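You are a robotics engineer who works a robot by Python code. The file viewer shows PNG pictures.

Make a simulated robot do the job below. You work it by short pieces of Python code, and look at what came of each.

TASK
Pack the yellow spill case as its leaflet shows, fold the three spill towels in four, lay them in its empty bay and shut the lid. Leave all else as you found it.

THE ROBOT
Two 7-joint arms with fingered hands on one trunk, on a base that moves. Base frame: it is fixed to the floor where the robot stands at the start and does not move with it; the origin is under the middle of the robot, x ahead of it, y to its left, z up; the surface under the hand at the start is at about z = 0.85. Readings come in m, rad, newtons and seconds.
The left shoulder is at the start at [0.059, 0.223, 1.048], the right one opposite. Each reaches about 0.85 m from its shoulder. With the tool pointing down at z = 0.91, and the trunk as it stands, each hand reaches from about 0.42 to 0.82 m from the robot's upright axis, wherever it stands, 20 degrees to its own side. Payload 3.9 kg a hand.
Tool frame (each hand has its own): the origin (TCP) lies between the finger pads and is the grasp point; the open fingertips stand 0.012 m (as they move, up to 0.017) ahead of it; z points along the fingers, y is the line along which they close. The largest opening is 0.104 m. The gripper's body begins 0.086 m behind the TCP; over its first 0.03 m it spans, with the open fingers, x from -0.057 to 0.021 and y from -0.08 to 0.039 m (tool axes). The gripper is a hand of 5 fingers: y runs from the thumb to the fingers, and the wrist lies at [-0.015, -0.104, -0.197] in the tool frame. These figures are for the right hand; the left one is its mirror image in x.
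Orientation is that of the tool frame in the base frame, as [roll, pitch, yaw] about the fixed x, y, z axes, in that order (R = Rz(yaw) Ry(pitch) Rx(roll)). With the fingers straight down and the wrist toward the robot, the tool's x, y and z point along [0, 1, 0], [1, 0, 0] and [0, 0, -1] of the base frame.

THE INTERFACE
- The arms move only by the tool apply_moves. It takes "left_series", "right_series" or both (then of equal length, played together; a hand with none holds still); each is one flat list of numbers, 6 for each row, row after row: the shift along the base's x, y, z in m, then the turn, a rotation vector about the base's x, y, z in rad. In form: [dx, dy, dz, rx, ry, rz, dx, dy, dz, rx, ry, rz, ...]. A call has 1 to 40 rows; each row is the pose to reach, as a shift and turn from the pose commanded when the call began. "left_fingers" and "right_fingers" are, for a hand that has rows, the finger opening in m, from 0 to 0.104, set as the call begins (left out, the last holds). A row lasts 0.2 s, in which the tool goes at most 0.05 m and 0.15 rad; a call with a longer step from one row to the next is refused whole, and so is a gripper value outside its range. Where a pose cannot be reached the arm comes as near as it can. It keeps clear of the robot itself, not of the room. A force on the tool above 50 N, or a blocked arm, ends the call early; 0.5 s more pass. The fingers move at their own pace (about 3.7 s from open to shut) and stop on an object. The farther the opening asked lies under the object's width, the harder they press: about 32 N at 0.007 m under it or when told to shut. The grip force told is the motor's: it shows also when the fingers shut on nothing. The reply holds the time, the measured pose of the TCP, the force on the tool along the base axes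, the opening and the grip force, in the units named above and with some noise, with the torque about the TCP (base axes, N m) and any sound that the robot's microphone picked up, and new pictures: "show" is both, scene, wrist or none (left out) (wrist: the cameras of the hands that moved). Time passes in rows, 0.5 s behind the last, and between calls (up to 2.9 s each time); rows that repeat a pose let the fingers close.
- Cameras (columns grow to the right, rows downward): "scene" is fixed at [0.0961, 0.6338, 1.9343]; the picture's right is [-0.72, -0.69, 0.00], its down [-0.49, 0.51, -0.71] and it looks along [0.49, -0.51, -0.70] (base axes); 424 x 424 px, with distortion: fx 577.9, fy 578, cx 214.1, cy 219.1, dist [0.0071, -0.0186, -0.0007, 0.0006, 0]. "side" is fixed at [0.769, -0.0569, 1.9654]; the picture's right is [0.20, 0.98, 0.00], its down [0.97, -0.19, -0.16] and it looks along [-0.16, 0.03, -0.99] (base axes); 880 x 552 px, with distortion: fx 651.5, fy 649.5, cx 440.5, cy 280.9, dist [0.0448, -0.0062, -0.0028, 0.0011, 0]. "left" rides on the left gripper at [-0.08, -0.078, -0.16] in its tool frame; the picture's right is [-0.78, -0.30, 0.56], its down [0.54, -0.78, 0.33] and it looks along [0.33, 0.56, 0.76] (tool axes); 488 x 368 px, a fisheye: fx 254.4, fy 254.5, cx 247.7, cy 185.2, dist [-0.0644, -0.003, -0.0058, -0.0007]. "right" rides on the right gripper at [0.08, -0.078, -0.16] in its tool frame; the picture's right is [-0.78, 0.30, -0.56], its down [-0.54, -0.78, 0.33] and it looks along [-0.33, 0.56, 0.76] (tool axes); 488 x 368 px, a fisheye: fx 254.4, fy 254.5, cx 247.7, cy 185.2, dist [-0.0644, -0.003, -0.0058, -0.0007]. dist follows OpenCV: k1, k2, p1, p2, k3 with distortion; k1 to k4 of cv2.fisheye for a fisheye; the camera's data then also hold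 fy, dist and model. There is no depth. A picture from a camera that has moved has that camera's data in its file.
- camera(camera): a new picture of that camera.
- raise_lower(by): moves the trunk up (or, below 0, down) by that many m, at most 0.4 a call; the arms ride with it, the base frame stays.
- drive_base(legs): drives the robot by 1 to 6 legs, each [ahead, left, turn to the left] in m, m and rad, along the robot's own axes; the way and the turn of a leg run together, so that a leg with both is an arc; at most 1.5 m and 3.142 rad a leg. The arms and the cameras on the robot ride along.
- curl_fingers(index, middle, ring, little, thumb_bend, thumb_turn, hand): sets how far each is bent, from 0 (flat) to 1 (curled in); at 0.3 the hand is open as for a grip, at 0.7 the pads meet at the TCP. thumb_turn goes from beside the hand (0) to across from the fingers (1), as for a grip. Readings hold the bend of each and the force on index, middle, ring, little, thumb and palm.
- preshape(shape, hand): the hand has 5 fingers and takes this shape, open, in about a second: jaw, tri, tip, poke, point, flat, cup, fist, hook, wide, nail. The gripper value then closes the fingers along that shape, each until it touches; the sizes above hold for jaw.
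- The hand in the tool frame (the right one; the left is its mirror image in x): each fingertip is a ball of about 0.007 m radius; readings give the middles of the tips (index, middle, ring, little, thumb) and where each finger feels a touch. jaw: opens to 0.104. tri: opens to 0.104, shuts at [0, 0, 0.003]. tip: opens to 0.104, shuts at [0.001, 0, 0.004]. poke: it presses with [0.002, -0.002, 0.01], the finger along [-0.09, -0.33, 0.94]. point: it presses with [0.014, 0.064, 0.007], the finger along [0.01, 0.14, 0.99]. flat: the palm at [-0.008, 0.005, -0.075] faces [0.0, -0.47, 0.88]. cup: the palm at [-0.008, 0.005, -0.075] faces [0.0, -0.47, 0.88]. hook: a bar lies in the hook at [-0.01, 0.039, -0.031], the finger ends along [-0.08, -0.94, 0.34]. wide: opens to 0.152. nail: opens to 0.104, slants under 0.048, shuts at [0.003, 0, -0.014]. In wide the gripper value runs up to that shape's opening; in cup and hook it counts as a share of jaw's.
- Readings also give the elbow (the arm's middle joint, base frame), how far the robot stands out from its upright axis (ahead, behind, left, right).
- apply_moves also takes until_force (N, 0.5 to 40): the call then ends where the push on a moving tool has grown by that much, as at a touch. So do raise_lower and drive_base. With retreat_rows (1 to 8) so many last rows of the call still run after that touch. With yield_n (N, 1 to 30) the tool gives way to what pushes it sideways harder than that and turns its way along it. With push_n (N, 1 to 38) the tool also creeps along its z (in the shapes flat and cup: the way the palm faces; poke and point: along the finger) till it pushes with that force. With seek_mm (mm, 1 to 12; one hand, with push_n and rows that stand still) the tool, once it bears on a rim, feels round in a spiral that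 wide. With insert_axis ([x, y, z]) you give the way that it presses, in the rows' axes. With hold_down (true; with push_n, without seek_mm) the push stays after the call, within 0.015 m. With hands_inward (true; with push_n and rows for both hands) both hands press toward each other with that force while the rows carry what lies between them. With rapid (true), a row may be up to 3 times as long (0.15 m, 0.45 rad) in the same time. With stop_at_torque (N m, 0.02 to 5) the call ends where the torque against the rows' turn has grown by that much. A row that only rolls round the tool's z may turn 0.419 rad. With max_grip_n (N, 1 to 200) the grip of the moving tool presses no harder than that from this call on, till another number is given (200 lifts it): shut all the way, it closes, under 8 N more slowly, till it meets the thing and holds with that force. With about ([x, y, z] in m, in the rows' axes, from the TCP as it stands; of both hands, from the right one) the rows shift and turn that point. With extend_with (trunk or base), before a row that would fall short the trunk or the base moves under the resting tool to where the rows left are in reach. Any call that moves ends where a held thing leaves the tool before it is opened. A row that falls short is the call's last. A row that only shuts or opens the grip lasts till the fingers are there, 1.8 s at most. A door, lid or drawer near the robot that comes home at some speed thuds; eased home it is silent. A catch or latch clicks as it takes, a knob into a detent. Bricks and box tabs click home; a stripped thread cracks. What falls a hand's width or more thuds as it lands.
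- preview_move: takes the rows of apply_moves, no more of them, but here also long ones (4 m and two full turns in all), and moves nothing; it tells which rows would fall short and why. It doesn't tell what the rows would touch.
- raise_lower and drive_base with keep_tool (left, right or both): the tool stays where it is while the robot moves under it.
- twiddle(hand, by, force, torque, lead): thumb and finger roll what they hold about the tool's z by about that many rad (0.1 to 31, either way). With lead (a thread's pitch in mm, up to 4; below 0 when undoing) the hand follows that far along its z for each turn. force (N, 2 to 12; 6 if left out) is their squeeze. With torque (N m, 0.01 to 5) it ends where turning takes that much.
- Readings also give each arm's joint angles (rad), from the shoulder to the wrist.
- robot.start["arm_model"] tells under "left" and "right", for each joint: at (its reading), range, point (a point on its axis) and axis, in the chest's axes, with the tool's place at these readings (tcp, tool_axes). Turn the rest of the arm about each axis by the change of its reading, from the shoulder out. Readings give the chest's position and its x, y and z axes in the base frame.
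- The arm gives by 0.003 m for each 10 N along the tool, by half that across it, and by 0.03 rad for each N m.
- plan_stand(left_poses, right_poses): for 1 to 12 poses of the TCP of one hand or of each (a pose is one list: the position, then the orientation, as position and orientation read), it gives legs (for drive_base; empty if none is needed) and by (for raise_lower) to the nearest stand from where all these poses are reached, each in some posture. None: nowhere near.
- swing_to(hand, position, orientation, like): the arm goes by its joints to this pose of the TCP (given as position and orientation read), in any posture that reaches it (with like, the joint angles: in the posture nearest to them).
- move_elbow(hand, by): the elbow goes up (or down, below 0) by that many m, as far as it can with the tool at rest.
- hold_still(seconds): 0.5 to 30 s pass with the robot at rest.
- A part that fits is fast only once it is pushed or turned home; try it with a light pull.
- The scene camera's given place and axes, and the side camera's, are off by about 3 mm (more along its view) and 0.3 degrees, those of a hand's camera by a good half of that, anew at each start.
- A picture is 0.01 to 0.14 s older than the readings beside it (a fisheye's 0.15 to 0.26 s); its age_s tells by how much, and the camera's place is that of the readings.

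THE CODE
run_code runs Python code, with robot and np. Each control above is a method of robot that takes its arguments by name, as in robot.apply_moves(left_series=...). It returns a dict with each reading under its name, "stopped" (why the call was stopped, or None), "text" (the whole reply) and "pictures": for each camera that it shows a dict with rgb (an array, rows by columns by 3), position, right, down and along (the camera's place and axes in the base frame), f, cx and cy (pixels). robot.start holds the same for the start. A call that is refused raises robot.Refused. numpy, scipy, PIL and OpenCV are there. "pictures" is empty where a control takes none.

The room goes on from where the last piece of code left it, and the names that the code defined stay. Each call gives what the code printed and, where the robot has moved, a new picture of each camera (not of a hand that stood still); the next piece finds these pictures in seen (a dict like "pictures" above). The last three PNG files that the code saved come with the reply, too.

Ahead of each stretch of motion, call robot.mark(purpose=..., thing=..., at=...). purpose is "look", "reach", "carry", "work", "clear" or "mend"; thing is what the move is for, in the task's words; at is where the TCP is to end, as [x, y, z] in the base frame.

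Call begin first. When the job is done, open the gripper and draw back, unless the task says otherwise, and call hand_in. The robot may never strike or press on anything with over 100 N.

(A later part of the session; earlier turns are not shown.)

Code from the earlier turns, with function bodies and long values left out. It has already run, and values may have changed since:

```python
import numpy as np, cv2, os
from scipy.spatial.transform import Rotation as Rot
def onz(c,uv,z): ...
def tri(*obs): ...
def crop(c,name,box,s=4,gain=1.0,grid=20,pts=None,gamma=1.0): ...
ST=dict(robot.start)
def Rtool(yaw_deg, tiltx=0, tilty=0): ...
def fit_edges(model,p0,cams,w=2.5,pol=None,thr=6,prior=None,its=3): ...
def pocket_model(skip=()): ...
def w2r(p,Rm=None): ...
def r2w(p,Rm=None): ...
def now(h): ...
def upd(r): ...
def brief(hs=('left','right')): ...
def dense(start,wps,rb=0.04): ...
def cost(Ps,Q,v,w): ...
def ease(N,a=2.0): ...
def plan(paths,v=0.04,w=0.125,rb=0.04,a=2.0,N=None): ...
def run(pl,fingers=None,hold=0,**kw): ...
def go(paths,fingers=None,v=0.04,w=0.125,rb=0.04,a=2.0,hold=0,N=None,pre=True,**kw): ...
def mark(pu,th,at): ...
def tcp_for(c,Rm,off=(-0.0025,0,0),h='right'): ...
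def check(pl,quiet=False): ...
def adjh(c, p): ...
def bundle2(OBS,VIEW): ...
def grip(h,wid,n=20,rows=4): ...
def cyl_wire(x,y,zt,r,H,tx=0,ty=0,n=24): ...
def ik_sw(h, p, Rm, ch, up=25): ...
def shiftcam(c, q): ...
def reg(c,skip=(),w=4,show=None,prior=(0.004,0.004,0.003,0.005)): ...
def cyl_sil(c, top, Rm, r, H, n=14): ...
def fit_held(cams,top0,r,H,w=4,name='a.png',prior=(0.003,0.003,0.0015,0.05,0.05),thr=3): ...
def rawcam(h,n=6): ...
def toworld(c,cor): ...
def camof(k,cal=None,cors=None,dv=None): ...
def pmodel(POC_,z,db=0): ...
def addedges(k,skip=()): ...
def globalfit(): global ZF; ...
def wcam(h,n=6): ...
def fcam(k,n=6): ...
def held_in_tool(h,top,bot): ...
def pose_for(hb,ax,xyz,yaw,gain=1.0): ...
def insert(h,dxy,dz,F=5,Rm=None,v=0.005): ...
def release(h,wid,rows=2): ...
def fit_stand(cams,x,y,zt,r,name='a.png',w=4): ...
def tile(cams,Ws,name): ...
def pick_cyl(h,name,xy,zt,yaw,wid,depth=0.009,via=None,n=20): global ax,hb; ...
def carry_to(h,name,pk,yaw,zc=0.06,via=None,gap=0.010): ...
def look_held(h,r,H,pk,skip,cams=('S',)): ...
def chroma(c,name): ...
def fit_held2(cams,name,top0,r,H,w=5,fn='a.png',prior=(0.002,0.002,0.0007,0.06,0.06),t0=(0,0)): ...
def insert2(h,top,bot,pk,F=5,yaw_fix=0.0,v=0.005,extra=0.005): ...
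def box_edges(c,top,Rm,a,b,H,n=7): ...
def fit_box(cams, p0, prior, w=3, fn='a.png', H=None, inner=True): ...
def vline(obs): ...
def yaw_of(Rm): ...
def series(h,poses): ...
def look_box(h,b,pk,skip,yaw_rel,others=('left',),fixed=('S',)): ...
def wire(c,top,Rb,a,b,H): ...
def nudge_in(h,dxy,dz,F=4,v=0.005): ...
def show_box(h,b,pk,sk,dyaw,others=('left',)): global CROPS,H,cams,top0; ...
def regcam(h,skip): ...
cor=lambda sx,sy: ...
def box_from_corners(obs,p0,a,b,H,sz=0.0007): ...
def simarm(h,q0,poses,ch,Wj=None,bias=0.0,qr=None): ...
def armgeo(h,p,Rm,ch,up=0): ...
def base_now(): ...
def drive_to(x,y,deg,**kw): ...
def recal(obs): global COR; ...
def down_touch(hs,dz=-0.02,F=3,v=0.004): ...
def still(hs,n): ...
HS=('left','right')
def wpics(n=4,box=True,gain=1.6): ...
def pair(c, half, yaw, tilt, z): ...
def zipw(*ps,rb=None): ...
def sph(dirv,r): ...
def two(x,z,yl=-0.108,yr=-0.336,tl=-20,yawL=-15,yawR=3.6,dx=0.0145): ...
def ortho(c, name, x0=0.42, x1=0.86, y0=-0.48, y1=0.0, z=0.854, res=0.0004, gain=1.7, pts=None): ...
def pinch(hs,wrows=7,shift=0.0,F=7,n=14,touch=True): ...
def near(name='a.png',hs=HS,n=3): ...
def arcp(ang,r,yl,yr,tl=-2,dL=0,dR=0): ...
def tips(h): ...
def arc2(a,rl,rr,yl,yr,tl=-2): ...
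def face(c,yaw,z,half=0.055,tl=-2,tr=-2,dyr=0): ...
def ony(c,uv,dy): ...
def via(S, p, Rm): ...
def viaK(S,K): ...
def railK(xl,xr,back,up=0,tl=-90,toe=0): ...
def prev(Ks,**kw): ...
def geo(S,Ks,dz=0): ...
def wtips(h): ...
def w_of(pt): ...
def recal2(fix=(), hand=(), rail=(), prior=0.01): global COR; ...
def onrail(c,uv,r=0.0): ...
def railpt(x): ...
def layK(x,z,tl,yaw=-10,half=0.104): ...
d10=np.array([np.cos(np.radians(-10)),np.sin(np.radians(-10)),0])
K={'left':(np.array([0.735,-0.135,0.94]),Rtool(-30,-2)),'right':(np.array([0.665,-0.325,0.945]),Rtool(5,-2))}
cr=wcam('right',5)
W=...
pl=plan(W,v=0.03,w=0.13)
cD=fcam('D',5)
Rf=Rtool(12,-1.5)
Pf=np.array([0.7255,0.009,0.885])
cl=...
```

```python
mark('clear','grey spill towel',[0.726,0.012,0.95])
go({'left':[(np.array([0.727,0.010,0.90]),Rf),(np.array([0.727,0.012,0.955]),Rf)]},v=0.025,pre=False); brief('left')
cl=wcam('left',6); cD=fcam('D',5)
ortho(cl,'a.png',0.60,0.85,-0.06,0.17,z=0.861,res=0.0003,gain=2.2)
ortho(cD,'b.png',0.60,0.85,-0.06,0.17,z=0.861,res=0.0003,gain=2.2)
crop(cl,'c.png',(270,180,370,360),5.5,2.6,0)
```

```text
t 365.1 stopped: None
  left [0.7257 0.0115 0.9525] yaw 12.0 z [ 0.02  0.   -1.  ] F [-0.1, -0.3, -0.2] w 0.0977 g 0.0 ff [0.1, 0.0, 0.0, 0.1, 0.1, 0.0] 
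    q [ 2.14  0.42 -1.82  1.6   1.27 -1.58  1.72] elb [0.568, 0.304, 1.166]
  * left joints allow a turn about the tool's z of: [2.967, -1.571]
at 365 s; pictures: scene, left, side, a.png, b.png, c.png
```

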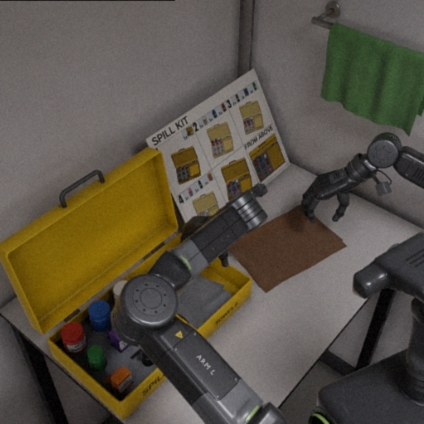

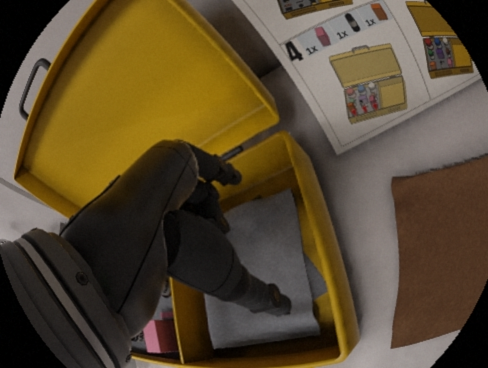

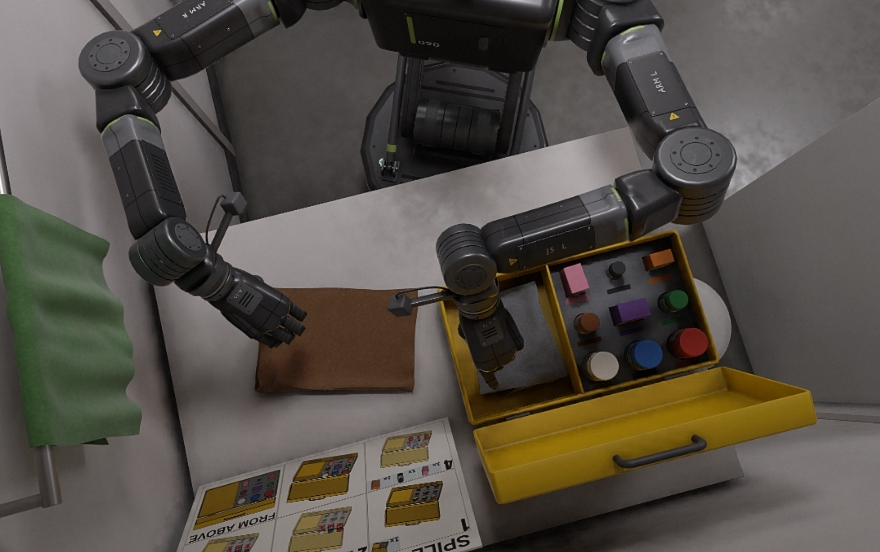

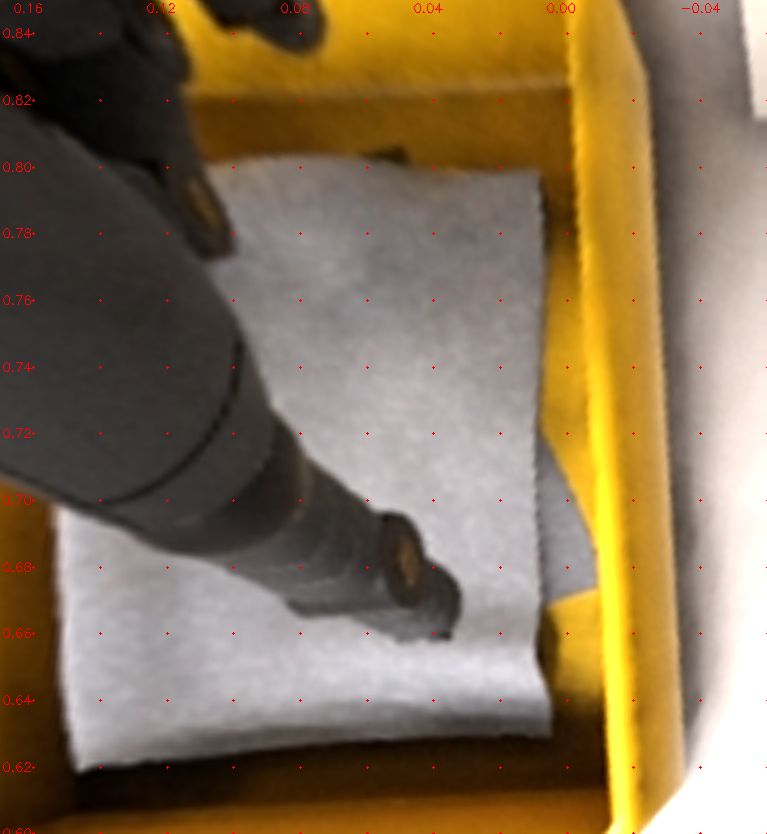

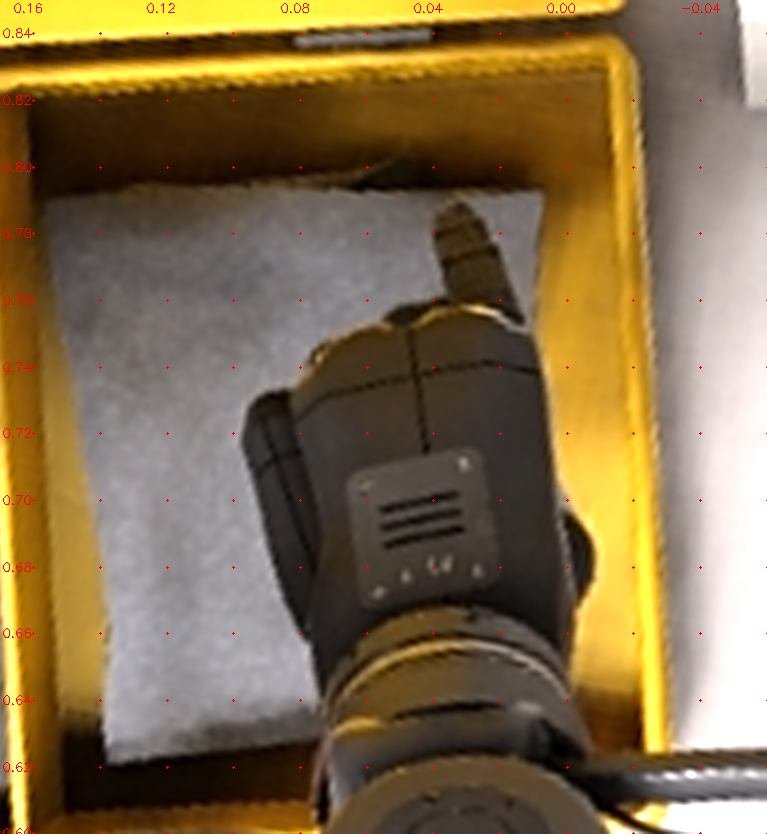

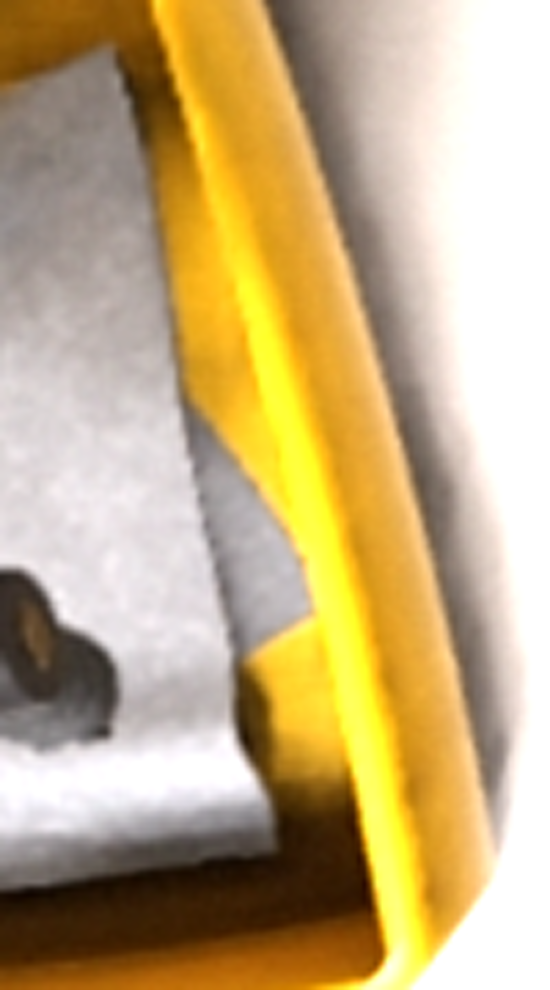

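```python
S1=(0.162,0.078,-21)
MB=(0.6618,-0.2145); YB=-11.7
FB=face(MB,YB,0.905,half=0.060); print(FB['left'][0],FB['right'][0])
Ks=[FB,face(MB,YB,0.863,0.06),face((0.663,-0.205),-10,0.99,0.06),face((0.69,-0.15),-3,1.02,0.06),face((0.724,-0.10),3.5,1.0,0.06),face((0.728,0.01),3.5,0.97,0.06),face((0.723,0.11),3.5,0.915,0.06)]
geo(S1,Ks)
K=viaK(S1,FB)
W={'left':[(np.array([0.715,-0.07,0.975]),Rtool(-35,-2)),(K['left'][0]+[0.003,0.03,0.04],Rtool(-88,-2)),K['left']],'right':[(K['right'][0]+[-0.01,-0.03,0.025],Rtool(70,-2)),K['right']]}
prev([{'left':W['left'][0],'right':W['right'][0]},{'left':W['left'][1],'right':W['right'][0]}]+[viaK(S1,k) for k in Ks])
```

```text
[ 0.7206 -0.2267  0.905 ] [ 0.603  -0.2023  0.905 ]
 l d=0.603 E=[0.6  0.14 1.07] bend=67 | r d=0.489 E=[ 0.31 -0.43  1.07] bend=74 |
 l d=0.601 E=[0.6  0.14 1.05] bend=63 | r d=0.486 E=[ 0.31 -0.43  1.05] bend=70 |
 l d=0.608 E=[0.59 0.14 1.12] bend=74 | r d=0.506 E=[ 0.32 -0.41  1.12] bend=81 |
 l d=0.589 E=[0.61 0.2  1.13] bend=74 | r d=0.539 E=[ 0.37 -0.37  1.14] bend=87 |
 l d=0.573 E=[0.62 0.25 1.12] bend=70 | r d=0.571 E=[ 0.41 -0.32  1.12] bend=90 |
 l d=0.531 E=[0.61 0.36 1.11] bend=69 | r d=0.566 E=[ 0.44 -0.26  1.11] bend=81 |
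 l d=0.499 E=[0.58 0.44 1.08] bend=67 | r d=0.570 E=[ 0.46 -0.2   1.08] bend=72 |
['every row is in reach']
at 365 s; pictures: scene, side
```

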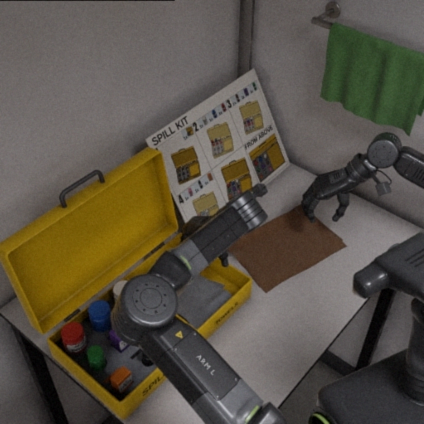

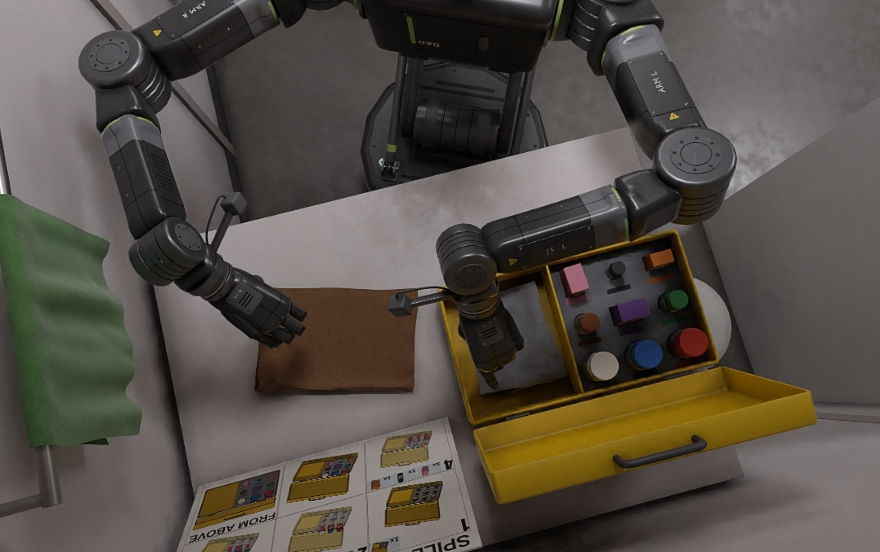

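```python
mark('reach','brown spill towel',FB['left'][0])
upd(robot.preshape(shape='jaw',hand='left'))
pl=plan(W,v=0.035,w=0.14); ok=check(pl)
if ok:
    run(pl,{'left':0.036,'right':0.04})
    drive_to(*S1); brief()
    cl=wcam('left',5); cr=wcam('right',5); cD=fcam('D',5); cS=fcam('S',5)
    ortho(cl,'a.png',0.48,0.80,-0.42,-0.0,res=0.0004)
    ortho(cr,'b.png',0.48,0.80,-0.42,-0.0,res=0.0004)
    ortho(cD,'c.png',0.48,0.80,-0.42,-0.0,res=0.0004)
```

```text
preview 17 rows: ['every row is in reach']
base [ 0.1677  0.0775 -0.3653] -20.931860868069354
t 372.2 stopped: None
  left [ 0.7198 -0.2256  0.9056] yaw -101.9 z [-0.004 -0.029 -1.   ] F [-0.3, -0.2, -0.1] w 0.0365 g 0.0 ff [0.0, 0.0, 0.0, 0.0, 0.0, 0.0] 
    q [ 1.75  0.03 -1.37  0.78  1.87 -1.19 -0.73] elb [0.601, 0.138, 1.059]
  right [ 0.6016 -0.2012  0.9058] yaw 78.3 z [ 0.009  0.033 -0.999] F [-0.2, -0.3, -0.1] w 0.0391 g 0.0 ff [0.0, 0.0, 0.0, 0.1, 0.0, 0.0] 
    q [ 1.71  0.69 -1.36  1.53  2.07 -1.33 -0.92] elb [0.311, -0.426, 1.046]
at 372 s; pictures: scene, right, left, side, a.png, b.png, c.png
```

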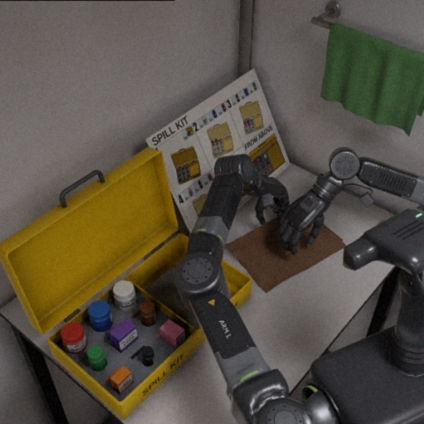

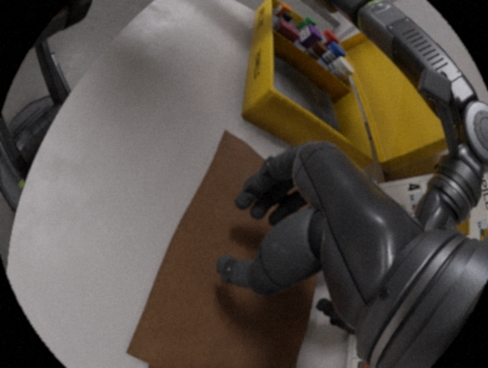

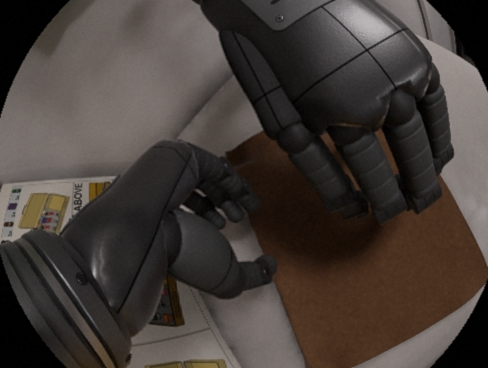

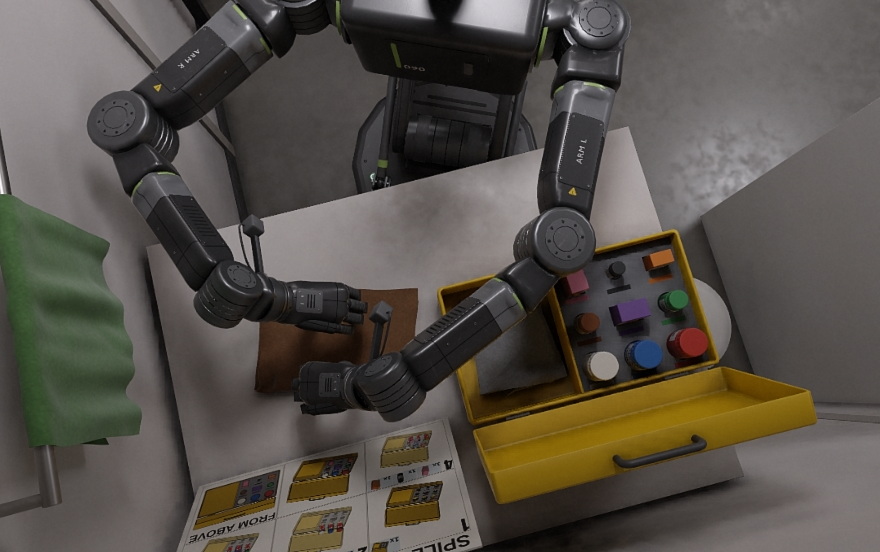

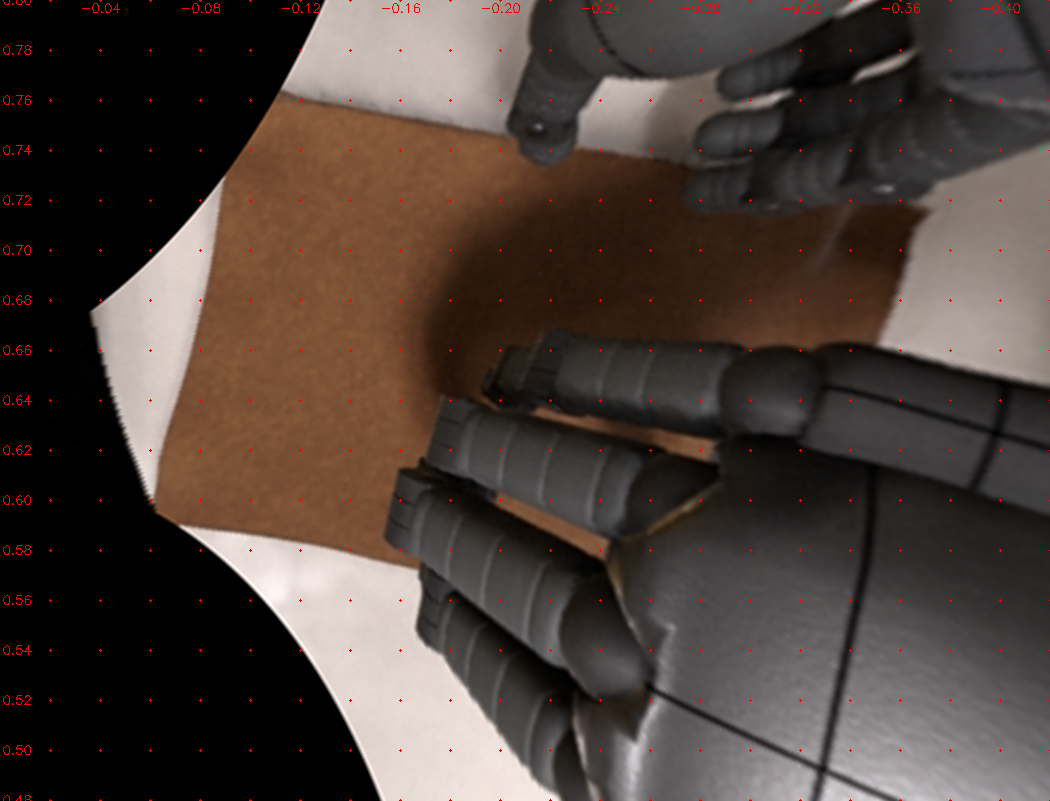

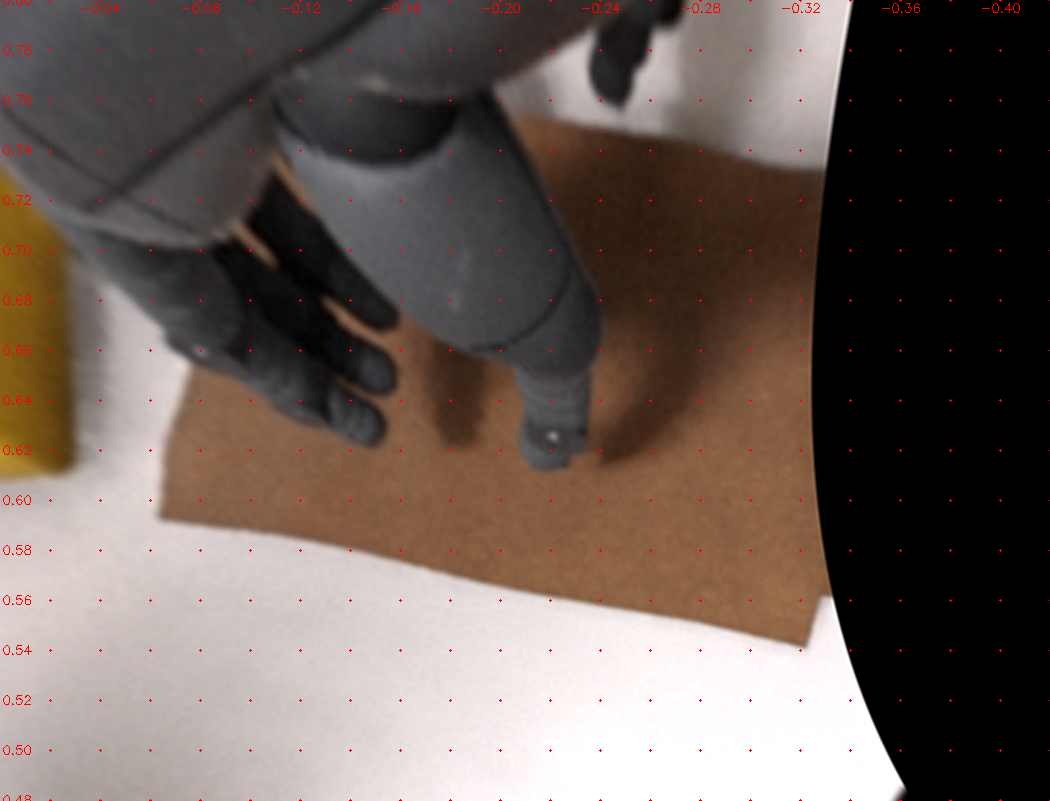

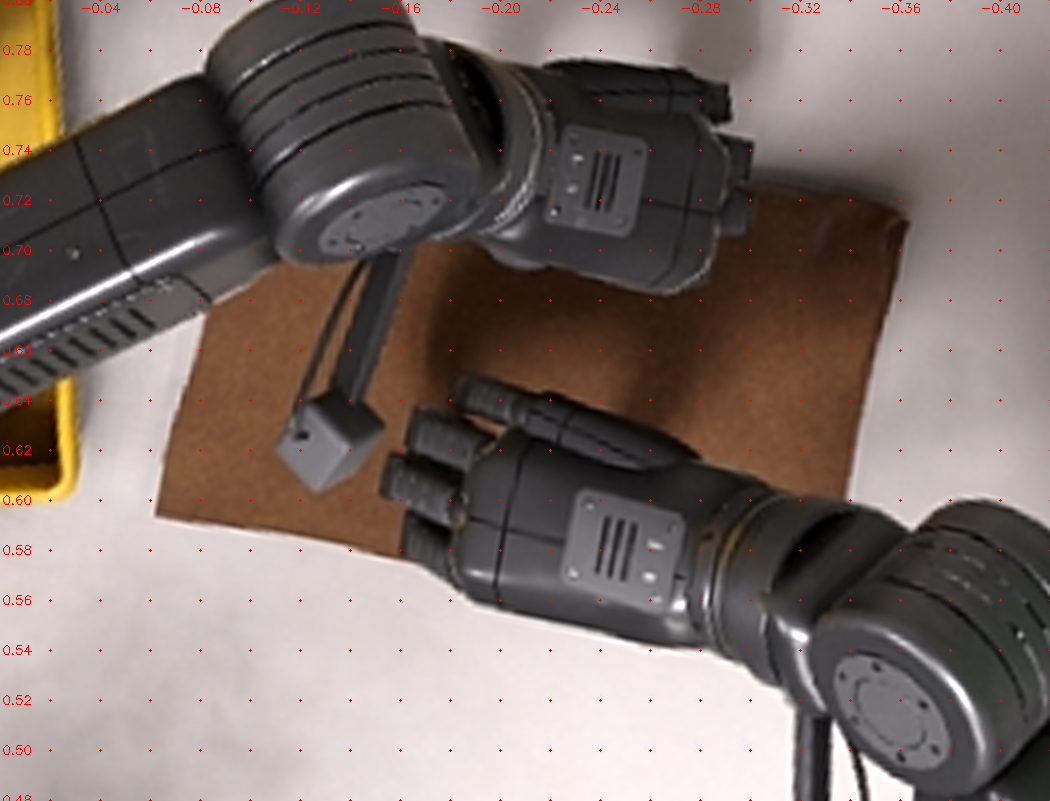

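```python
mark('work','brown spill towel',[0.719,-0.229,0.863])
RLb=Rtool(-101,-0.7); RRb=Rtool(79,-1.5)
go({'left':[(np.array([0.719,-0.2285,0.876]),RLb)],'right':[(np.array([0.603,-0.201,0.876]),RRb)]},v=0.012,pre=False)
pinch(HS,wrows=8,F=7,n=14)
pL,RL=now('left'); pR,RR=now('right'); m=(pL+pR)/2; dv=pL-pR; yb=np.degrees(np.arctan2(dv[1],dv[0])); hb=np.linalg.norm(dv[:2])/2; print(m,yb,hb)
def faceB(c,yaw,z,half=None):
    half=hb-0.001 if half is None else half
    d=np.array([np.cos(np.radians(yaw)),np.sin(np.radians(yaw)),0]); mm=np.array([c[0],c[1],z]); Rz=Rot.from_euler('z',yaw-yb,degrees=True).as_matrix()
    return {'left':(mm+half*d,Rz@RLb),'right':(mm-half*d,Rz@RRb)}
go(zipw(faceB(m[:2]+[0,0.001],yb,0.935)),v=0.014,pre=False); brief()
cl=wcam('left',5); cr=wcam('right',5)
crop(cl,'a.png',(100,60,488,368),2.6,1.8,0)
crop(cr,'b.png',(60,80,400,368),2.8,1.8,0)
cS=fcam('S',5); crop(cS,'c.png',(220,170,370,310),6,1.7,0)
```

```text
t 374.9 stopped: stopped in row 5 (right hand): the force on the tool changed by as much as was asked; the commanded pose now lies on the row's line, as far along as the tool got
  left [ 0.719  -0.2288  0.8634] yaw -100.8 z [-0.006 -0.013 -1.   ] F [-0.3, -0.2, 0.5] w 0.0368 g 0.1 ff [0.0, 0.0, 0.0, 0.0, 0.0, 0.0] 
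    q [ 1.68  0.02 -1.38  0.78  1.82 -1.15 -0.72] elb [0.6, 0.135, 1.036]
  right [ 0.6038 -0.2019  0.8639] yaw 78.8 z [ 0.004  0.022 -1.   ] F [0.0, -0.1, 1.3] w 0.0394 g 0.1 ff [0.1, 0.1, 0.0, 0.1, 0.1, 0.0] 
    q [ 1.63  0.69 -1.38  1.53  2.02 -1.29 -0.96] elb [0.312, -0.425, 1.026]
  * left joints allow a turn about the tool's z of: [0.175, -1.745]
  * right joints allow a turn about the tool's z of: [3.665, -1.571]
  * stopped in row 5 (right hand): the force on the tool changed by as much as was asked; the commanded pose now lies on the row's line, as far along as the tool got
t 380.0 stopped: None
  left [ 0.7182 -0.2293  0.8643] yaw -100.8 z [-0.006 -0.019 -1.   ] F [-0.8, 0.1, 6.6] w 0.0 g 13.8 ff [0.0, 0.0, 0.1, 0.0, 0.0, 0.1] 
    q [ 1.68  0.02 -1.37  0.78  1.81 -1.14 -0.72] elb [0.6, 0.135, 1.035]
  right [ 0.6043 -0.2013  0.8644] yaw 78.8 z [ 0.01   0.023 -1.   ] F [1.5, -2.3, 7.5] w 0.0 g 14.1 ff [0.0, 0.1, 0.0, 0.0, 0.0, 0.0] 
    q [ 1.63  0.69 -1.37  1.52  2.01 -1.29 -0.96] elb [0.312, -0.424, 1.025]
  * left joints allow a turn about the tool's z of: [0.175, -1.745]
  * right joints allow a turn about the tool's z of: [3.665, -1.571]
[-0.0065  0.0031  0.004   0.0108  0.0054  0.0046 -0.0002 -0.0113  0.0045]
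[ 0.008   0.0039  0.0046 -0.0112  0.0054  0.0043  0.     -0.0112  0.004 ]
[ 0.6612 -0.2153  0.8643] -13.821838369182455 0.05865769344254853
t 382.1 stopped: None
  left [ 0.7185 -0.2282  0.9309] yaw -101.0 z [-0.002 -0.008 -1.   ] F [-0.7, -0.3, -0.2] w 0.0 g 14.6 ff [0.1, 0.0, 0.0, 0.1, 0.1, 0.1] 
    q [ 1.78  0.   -1.32  0.74  1.82 -1.25 -0.69] elb [0.596, 0.129, 1.071]
  right [ 0.605  -0.2005  0.9315] yaw 78.9 z [-0.001  0.03  -1.   ] F [0.6, -0.2, -0.6] w 0.0 g 13.8 ff [0.1, 0.1, 0.0, 0.1, 0.0, 0.0] 
    q [ 1.74  0.66 -1.33  1.49  2.08 -1.4  -0.9 ] elb [0.319, -0.42, 1.056]
  * left joints allow a turn about the tool's z of: [0.175, -1.745]
  * right joints allow a turn about the tool's z of: [3.665, -1.571]
at 382 s; pictures: scene, right, left, side, a.png, b.png, c.png
```

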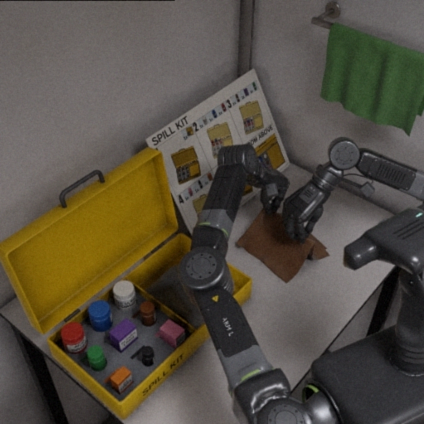

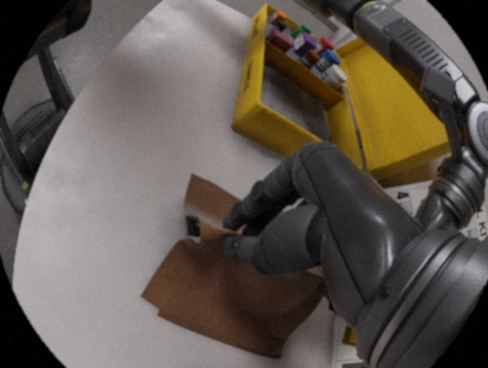

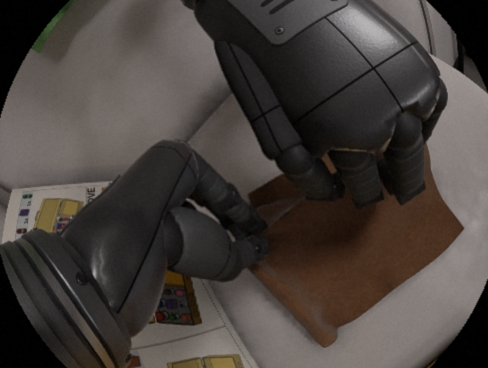

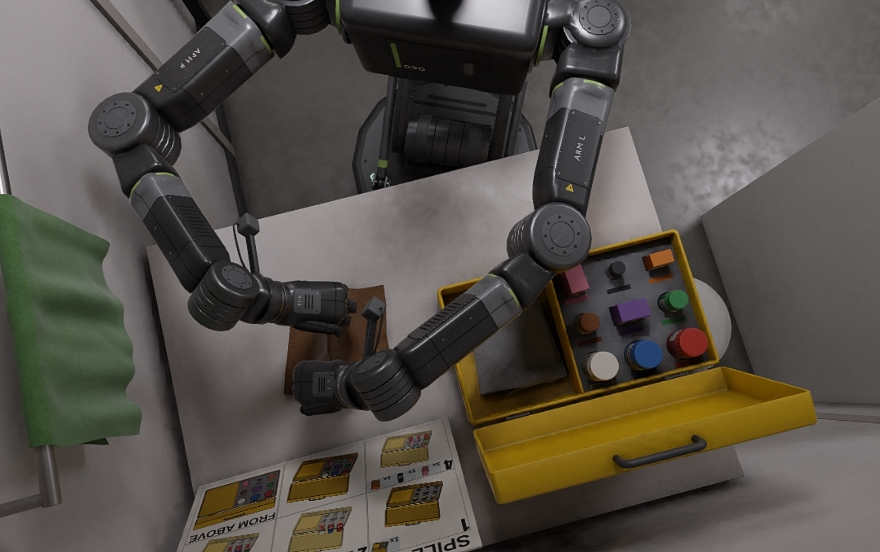

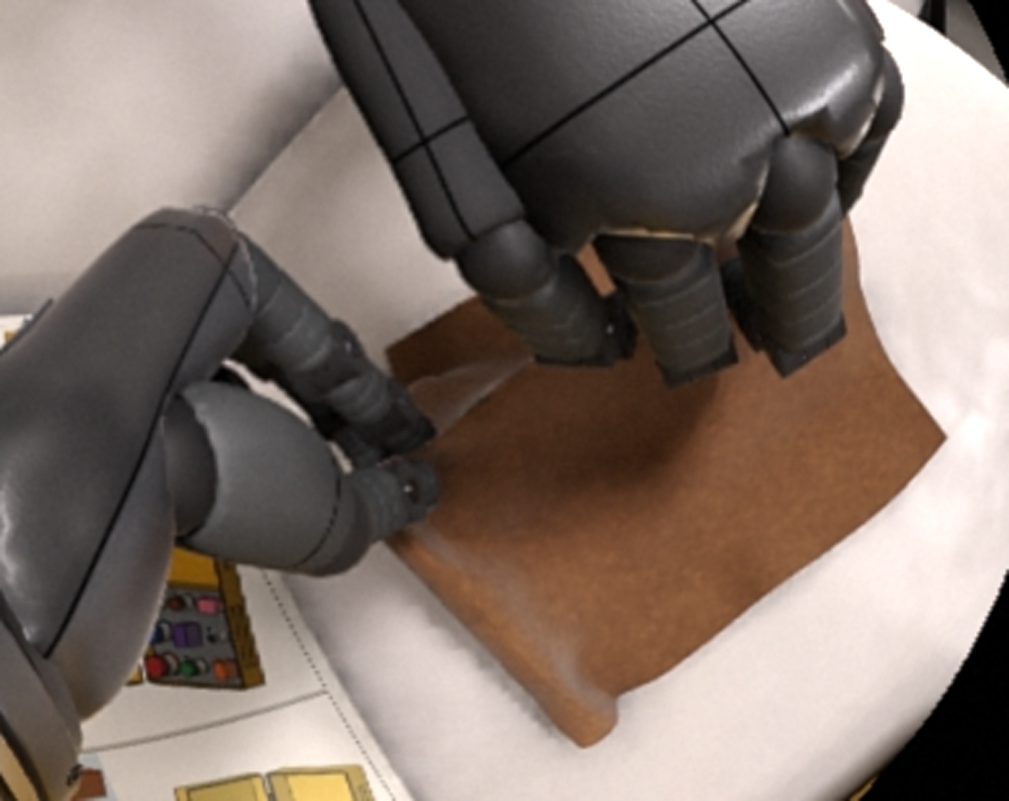

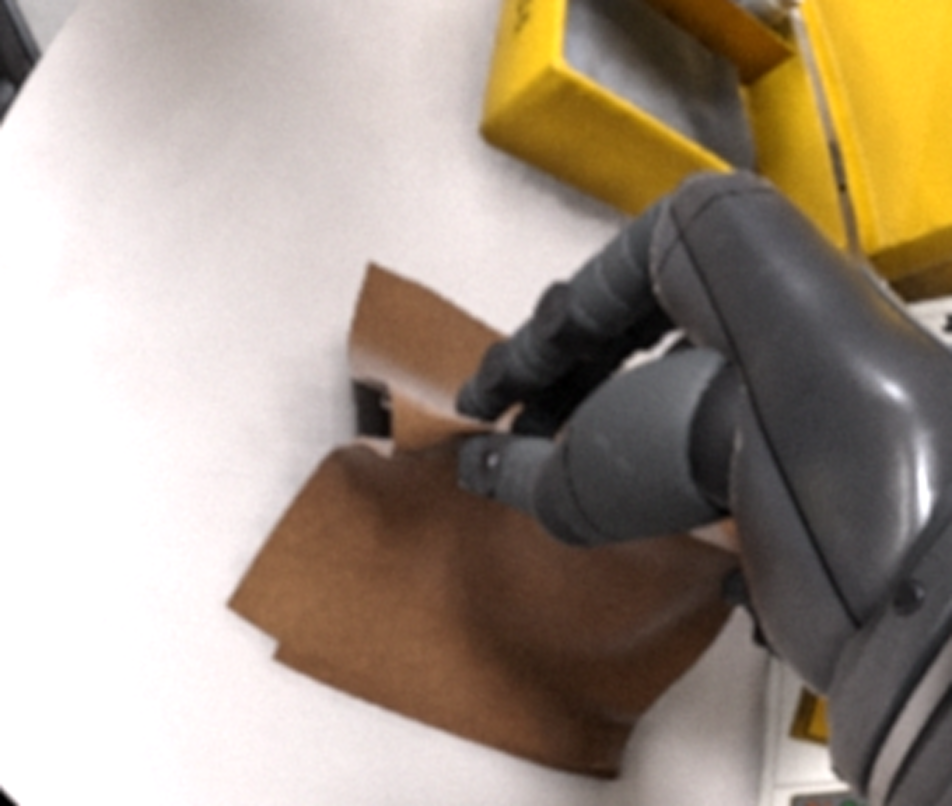

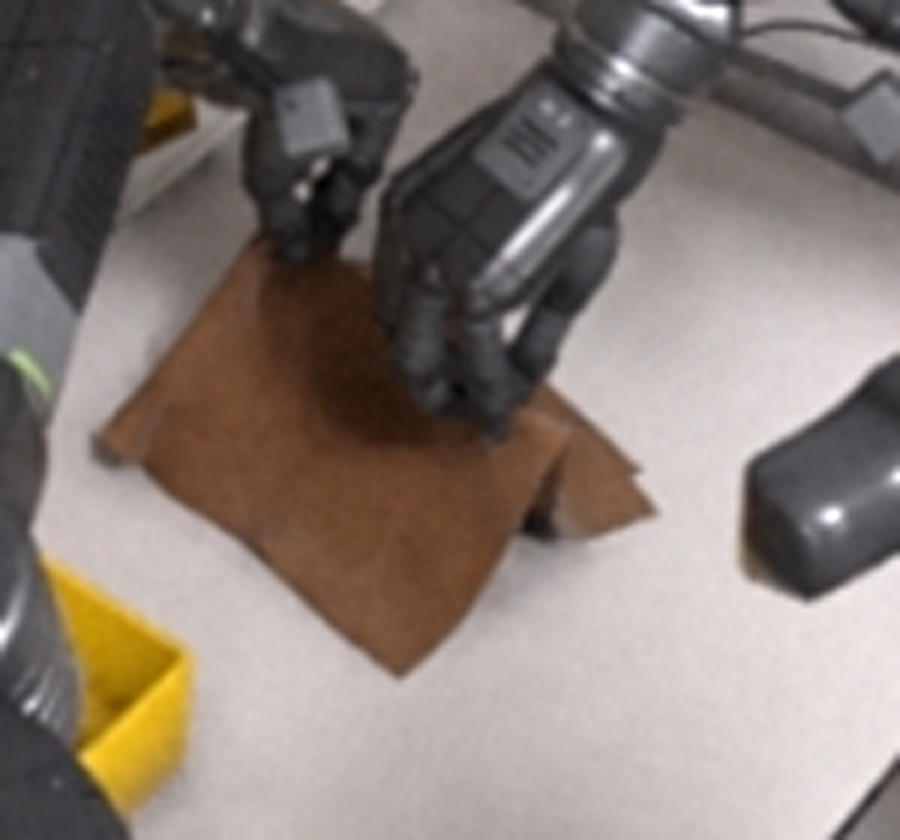

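```python
K=faceB((0.695,-0.16),-4,1.025)
mark('carry','brown spill towel',K['left'][0])
pl=plan(zipw(faceB((0.665,-0.207),-12,0.99),K),v=0.016); print(check(pl)); run(pl); brief()
cl=wcam('left',5); cr=wcam('right',5)
crop(cl,'a.png',(200,140,460,368),4,1.8,20)
crop(cr,'b.png',(110,160,350,368),4,1.8,20)
cS=fcam('S',5); crop(cS,'c.png',(200,140,350,290),6,1.7,10)
```

```text
preview 10 rows: ['every row is in reach']
True
t 385.4 stopped: None
  left [ 0.7525 -0.164   1.025 ] yaw -91.5 z [-0.003 -0.007 -1.   ] F [-0.5, -0.2, -0.2] w 0.0 g 13.6 ff [0.0, 0.0, 0.0, 0.0, 0.0, 0.0] 
    q [ 1.94  0.15 -1.31  0.82  1.85 -1.35 -0.52] elb [0.607, 0.178, 1.121]
  right [ 0.6375 -0.1558  1.025 ] yaw 88.9 z [ 0.005  0.022 -1.   ] F [0.0, -0.6, -0.4] w 0.0 g 13.8 ff [0.0, 0.0, 0.1, 0.1, 0.0, 0.0] 
    q [ 1.91  0.4  -1.27  1.17  2.16 -1.62 -0.99] elb [0.379, -0.362, 1.107]
  * left joints allow a turn about the tool's z of: [0.349, -1.745]
  * right joints allow a turn about the tool's z of: [3.665, -0.698]
at 385 s; pictures: scene, right, left, side, a.png, b.png, c.png
```

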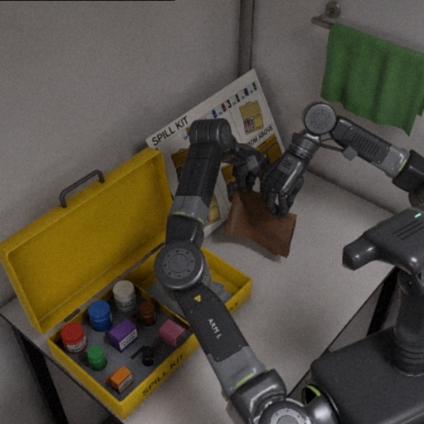

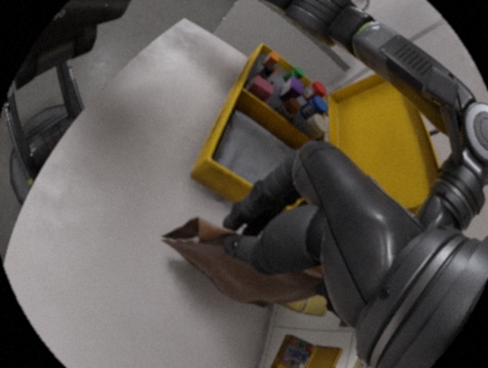

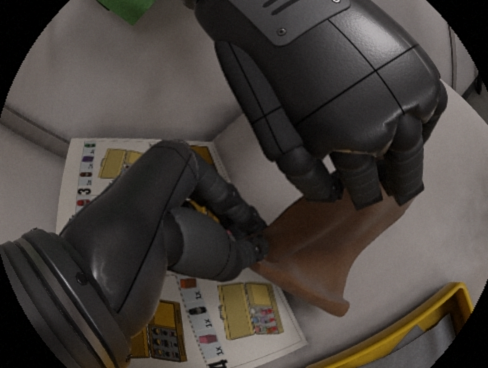

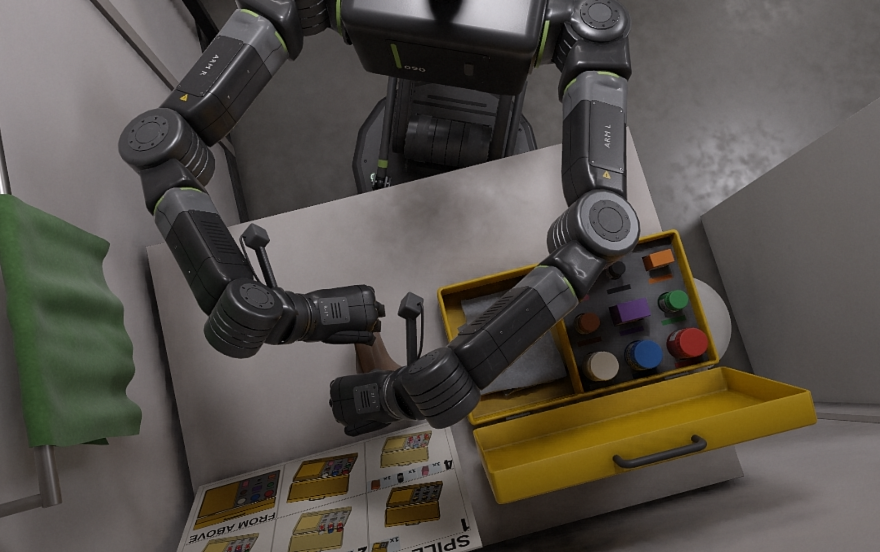

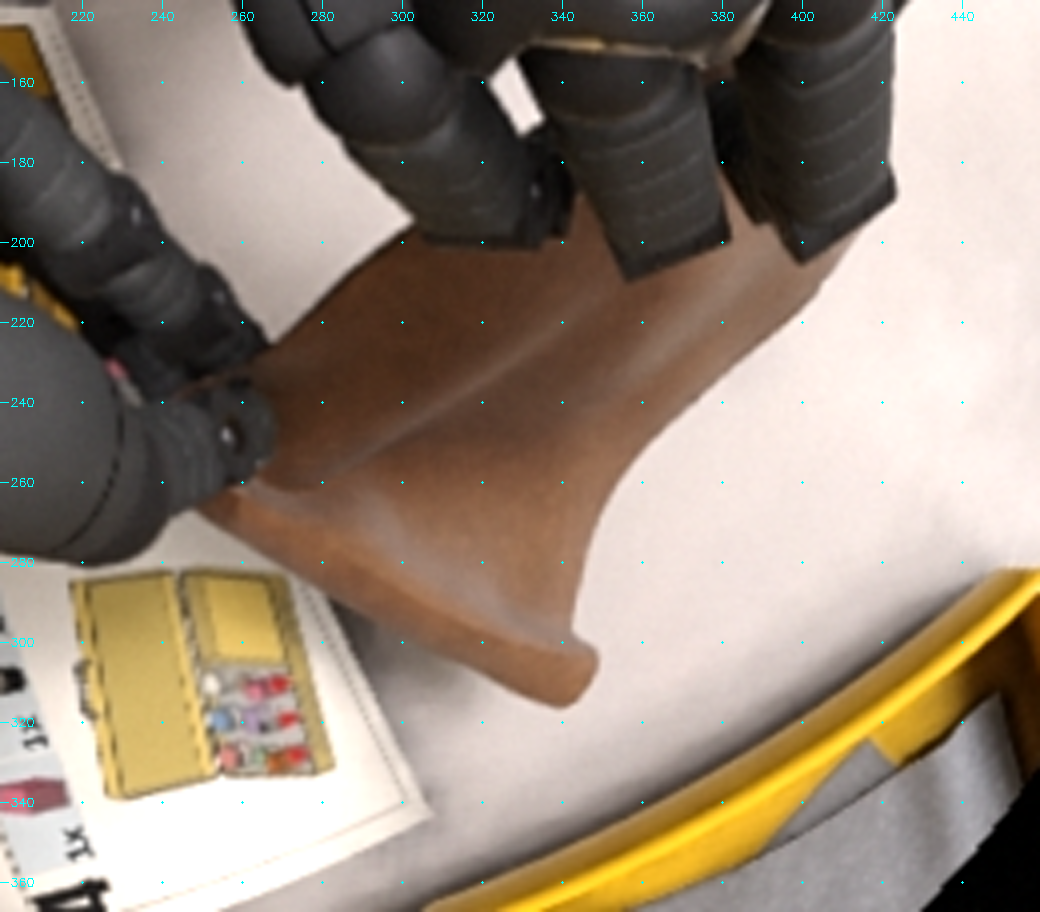

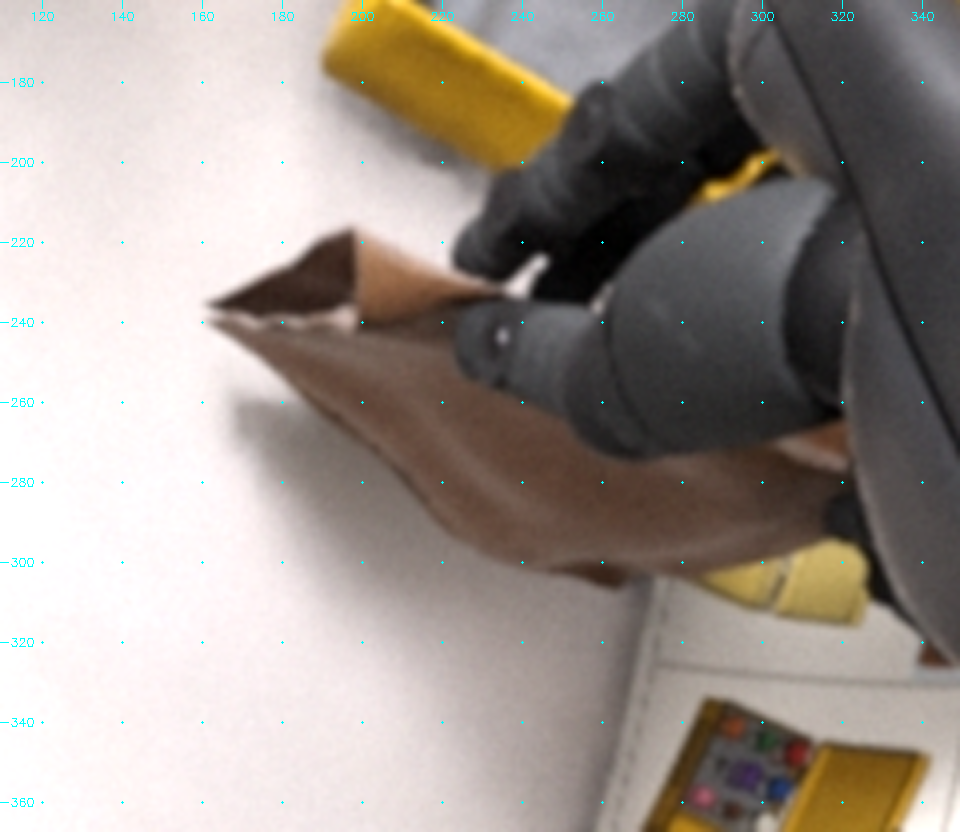

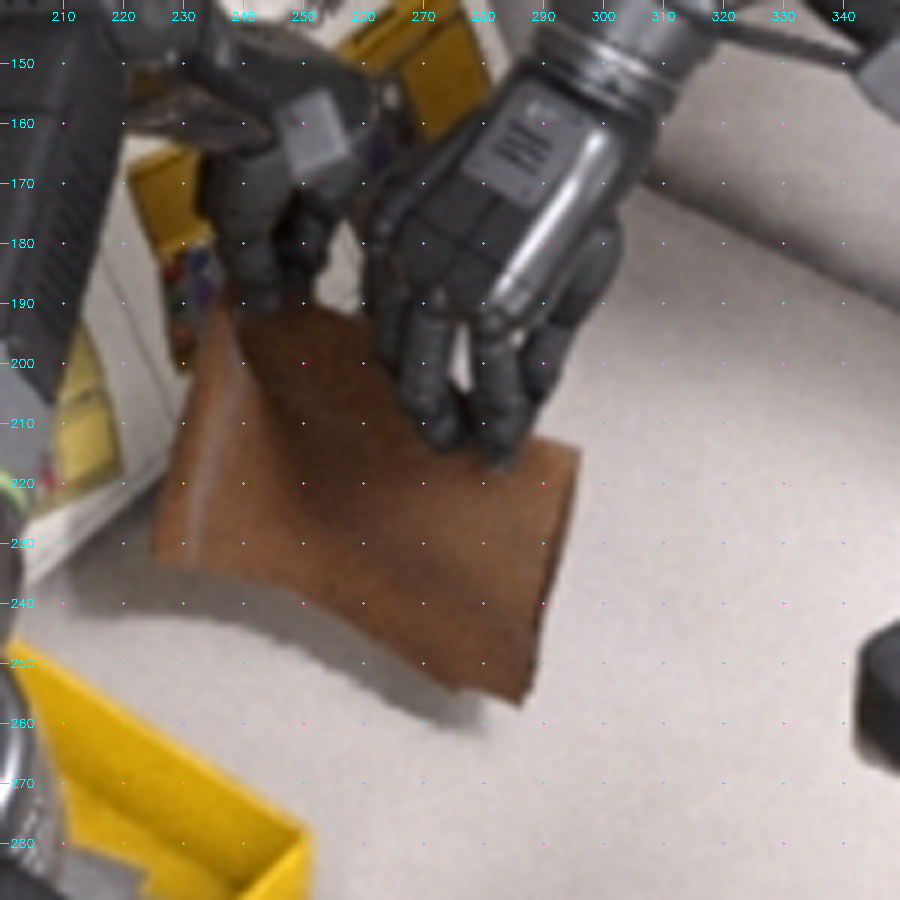

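```python
print(tri((cr,(161,237)),(cS,(286.5,257))))
print(tri((cl,(343,314)),(cS,(225.5,232.5))))
print(tri((cr,(198,217)),(cS,(296,214.5))))
for z in (0.89,0.90,0.91,0.92,0.93): print(z,onz(cr,(265,306),z))
cD=fcam('D',4); print(onz(cD,(463,296),0.875),onz(cD,(479,391),0.875))
```

```text
(array([ 0.6065, -0.1515,  0.894 ]), [0.0003, 0.0003])
(array([ 0.7367, -0.0766,  0.9401]), [0.0008, 0.0008])
(array([ 0.6029, -0.1639,  1.0287]), [0.0016, 0.0016])
0.89 [ 0.7841 -0.1766  0.89  ]
0.9 [ 0.7765 -0.1786  0.9   ]
0.91 [ 0.7688 -0.1807  0.91  ]
0.92 [ 0.7611 -0.1827  0.92  ]
0.93 [ 0.7534 -0.1847  0.93  ]
[0.626  0.0116 0.875 ] [0.7871 0.0059 0.875 ]
at 385 s; pictures: none, as the robot has not moved
```

```python
Ks=[faceB((0.718,-0.128),1,0.988),faceB((0.727,-0.05),3.5,0.985),faceB((0.727,0.01),3.5,0.972),faceB((0.726,0.065),3.5,0.95),faceB((0.723,0.10),3.5,0.931),faceB((0.721,0.119),3.5,0.919)]
pl=plan(zipw(*Ks,rb=0.025),v=0.018); print(check(pl))
mark('carry','brown spill towel',Ks[-1]['left'][0])
run(pl); brief()
cl=wcam('left',5); cr=wcam('right',5)
crop(cr,'b.png',(60,80,400,368),2.8,2.0,0)
crop(cl,'c.png',(100,60,488,368),2.6,2.4,0)
cD=fcam('D',5)
ortho(cD,'a.png',0.56,0.90,-0.1,0.25,z=0.88,res=0.0004,gain=2.2)
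```

```text
preview 20 rows: ['every row is in reach']
True
t 390.8 stopped: None
  left [0.7785 0.1226 0.9196] yaw -83.8 z [ 0.007 -0.017 -1.   ] F [-0.7, -0.1, -0.4] w 0.0 g 14.4 ff [0.1, 0.1, 0.0, 0.0, 0.1, 0.0] 
    q [ 1.71  1.   -1.31  1.52  1.9  -1.24 -0.6 ] elb [0.576, 0.443, 1.049]
  right [0.6631 0.1147 0.9191] yaw 96.4 z [-0.005  0.029 -1.   ] F [0.4, -0.3, -0.2] w 0.0 g 14.3 ff [0.0, 0.1, 0.0, 0.0, 0.0, 0.1] 
    q [ 1.84 -0.17 -1.5   0.99  2.16 -1.25 -0.95] elb [0.459, -0.197, 1.083]
  * left joints allow a turn about the tool's z of: [2.094, -1.745]
  * right joints allow a turn about the tool's z of: [1.396, -0.349]
at 391 s; pictures: scene, right, left, side, b.png, c.png, a.png
```

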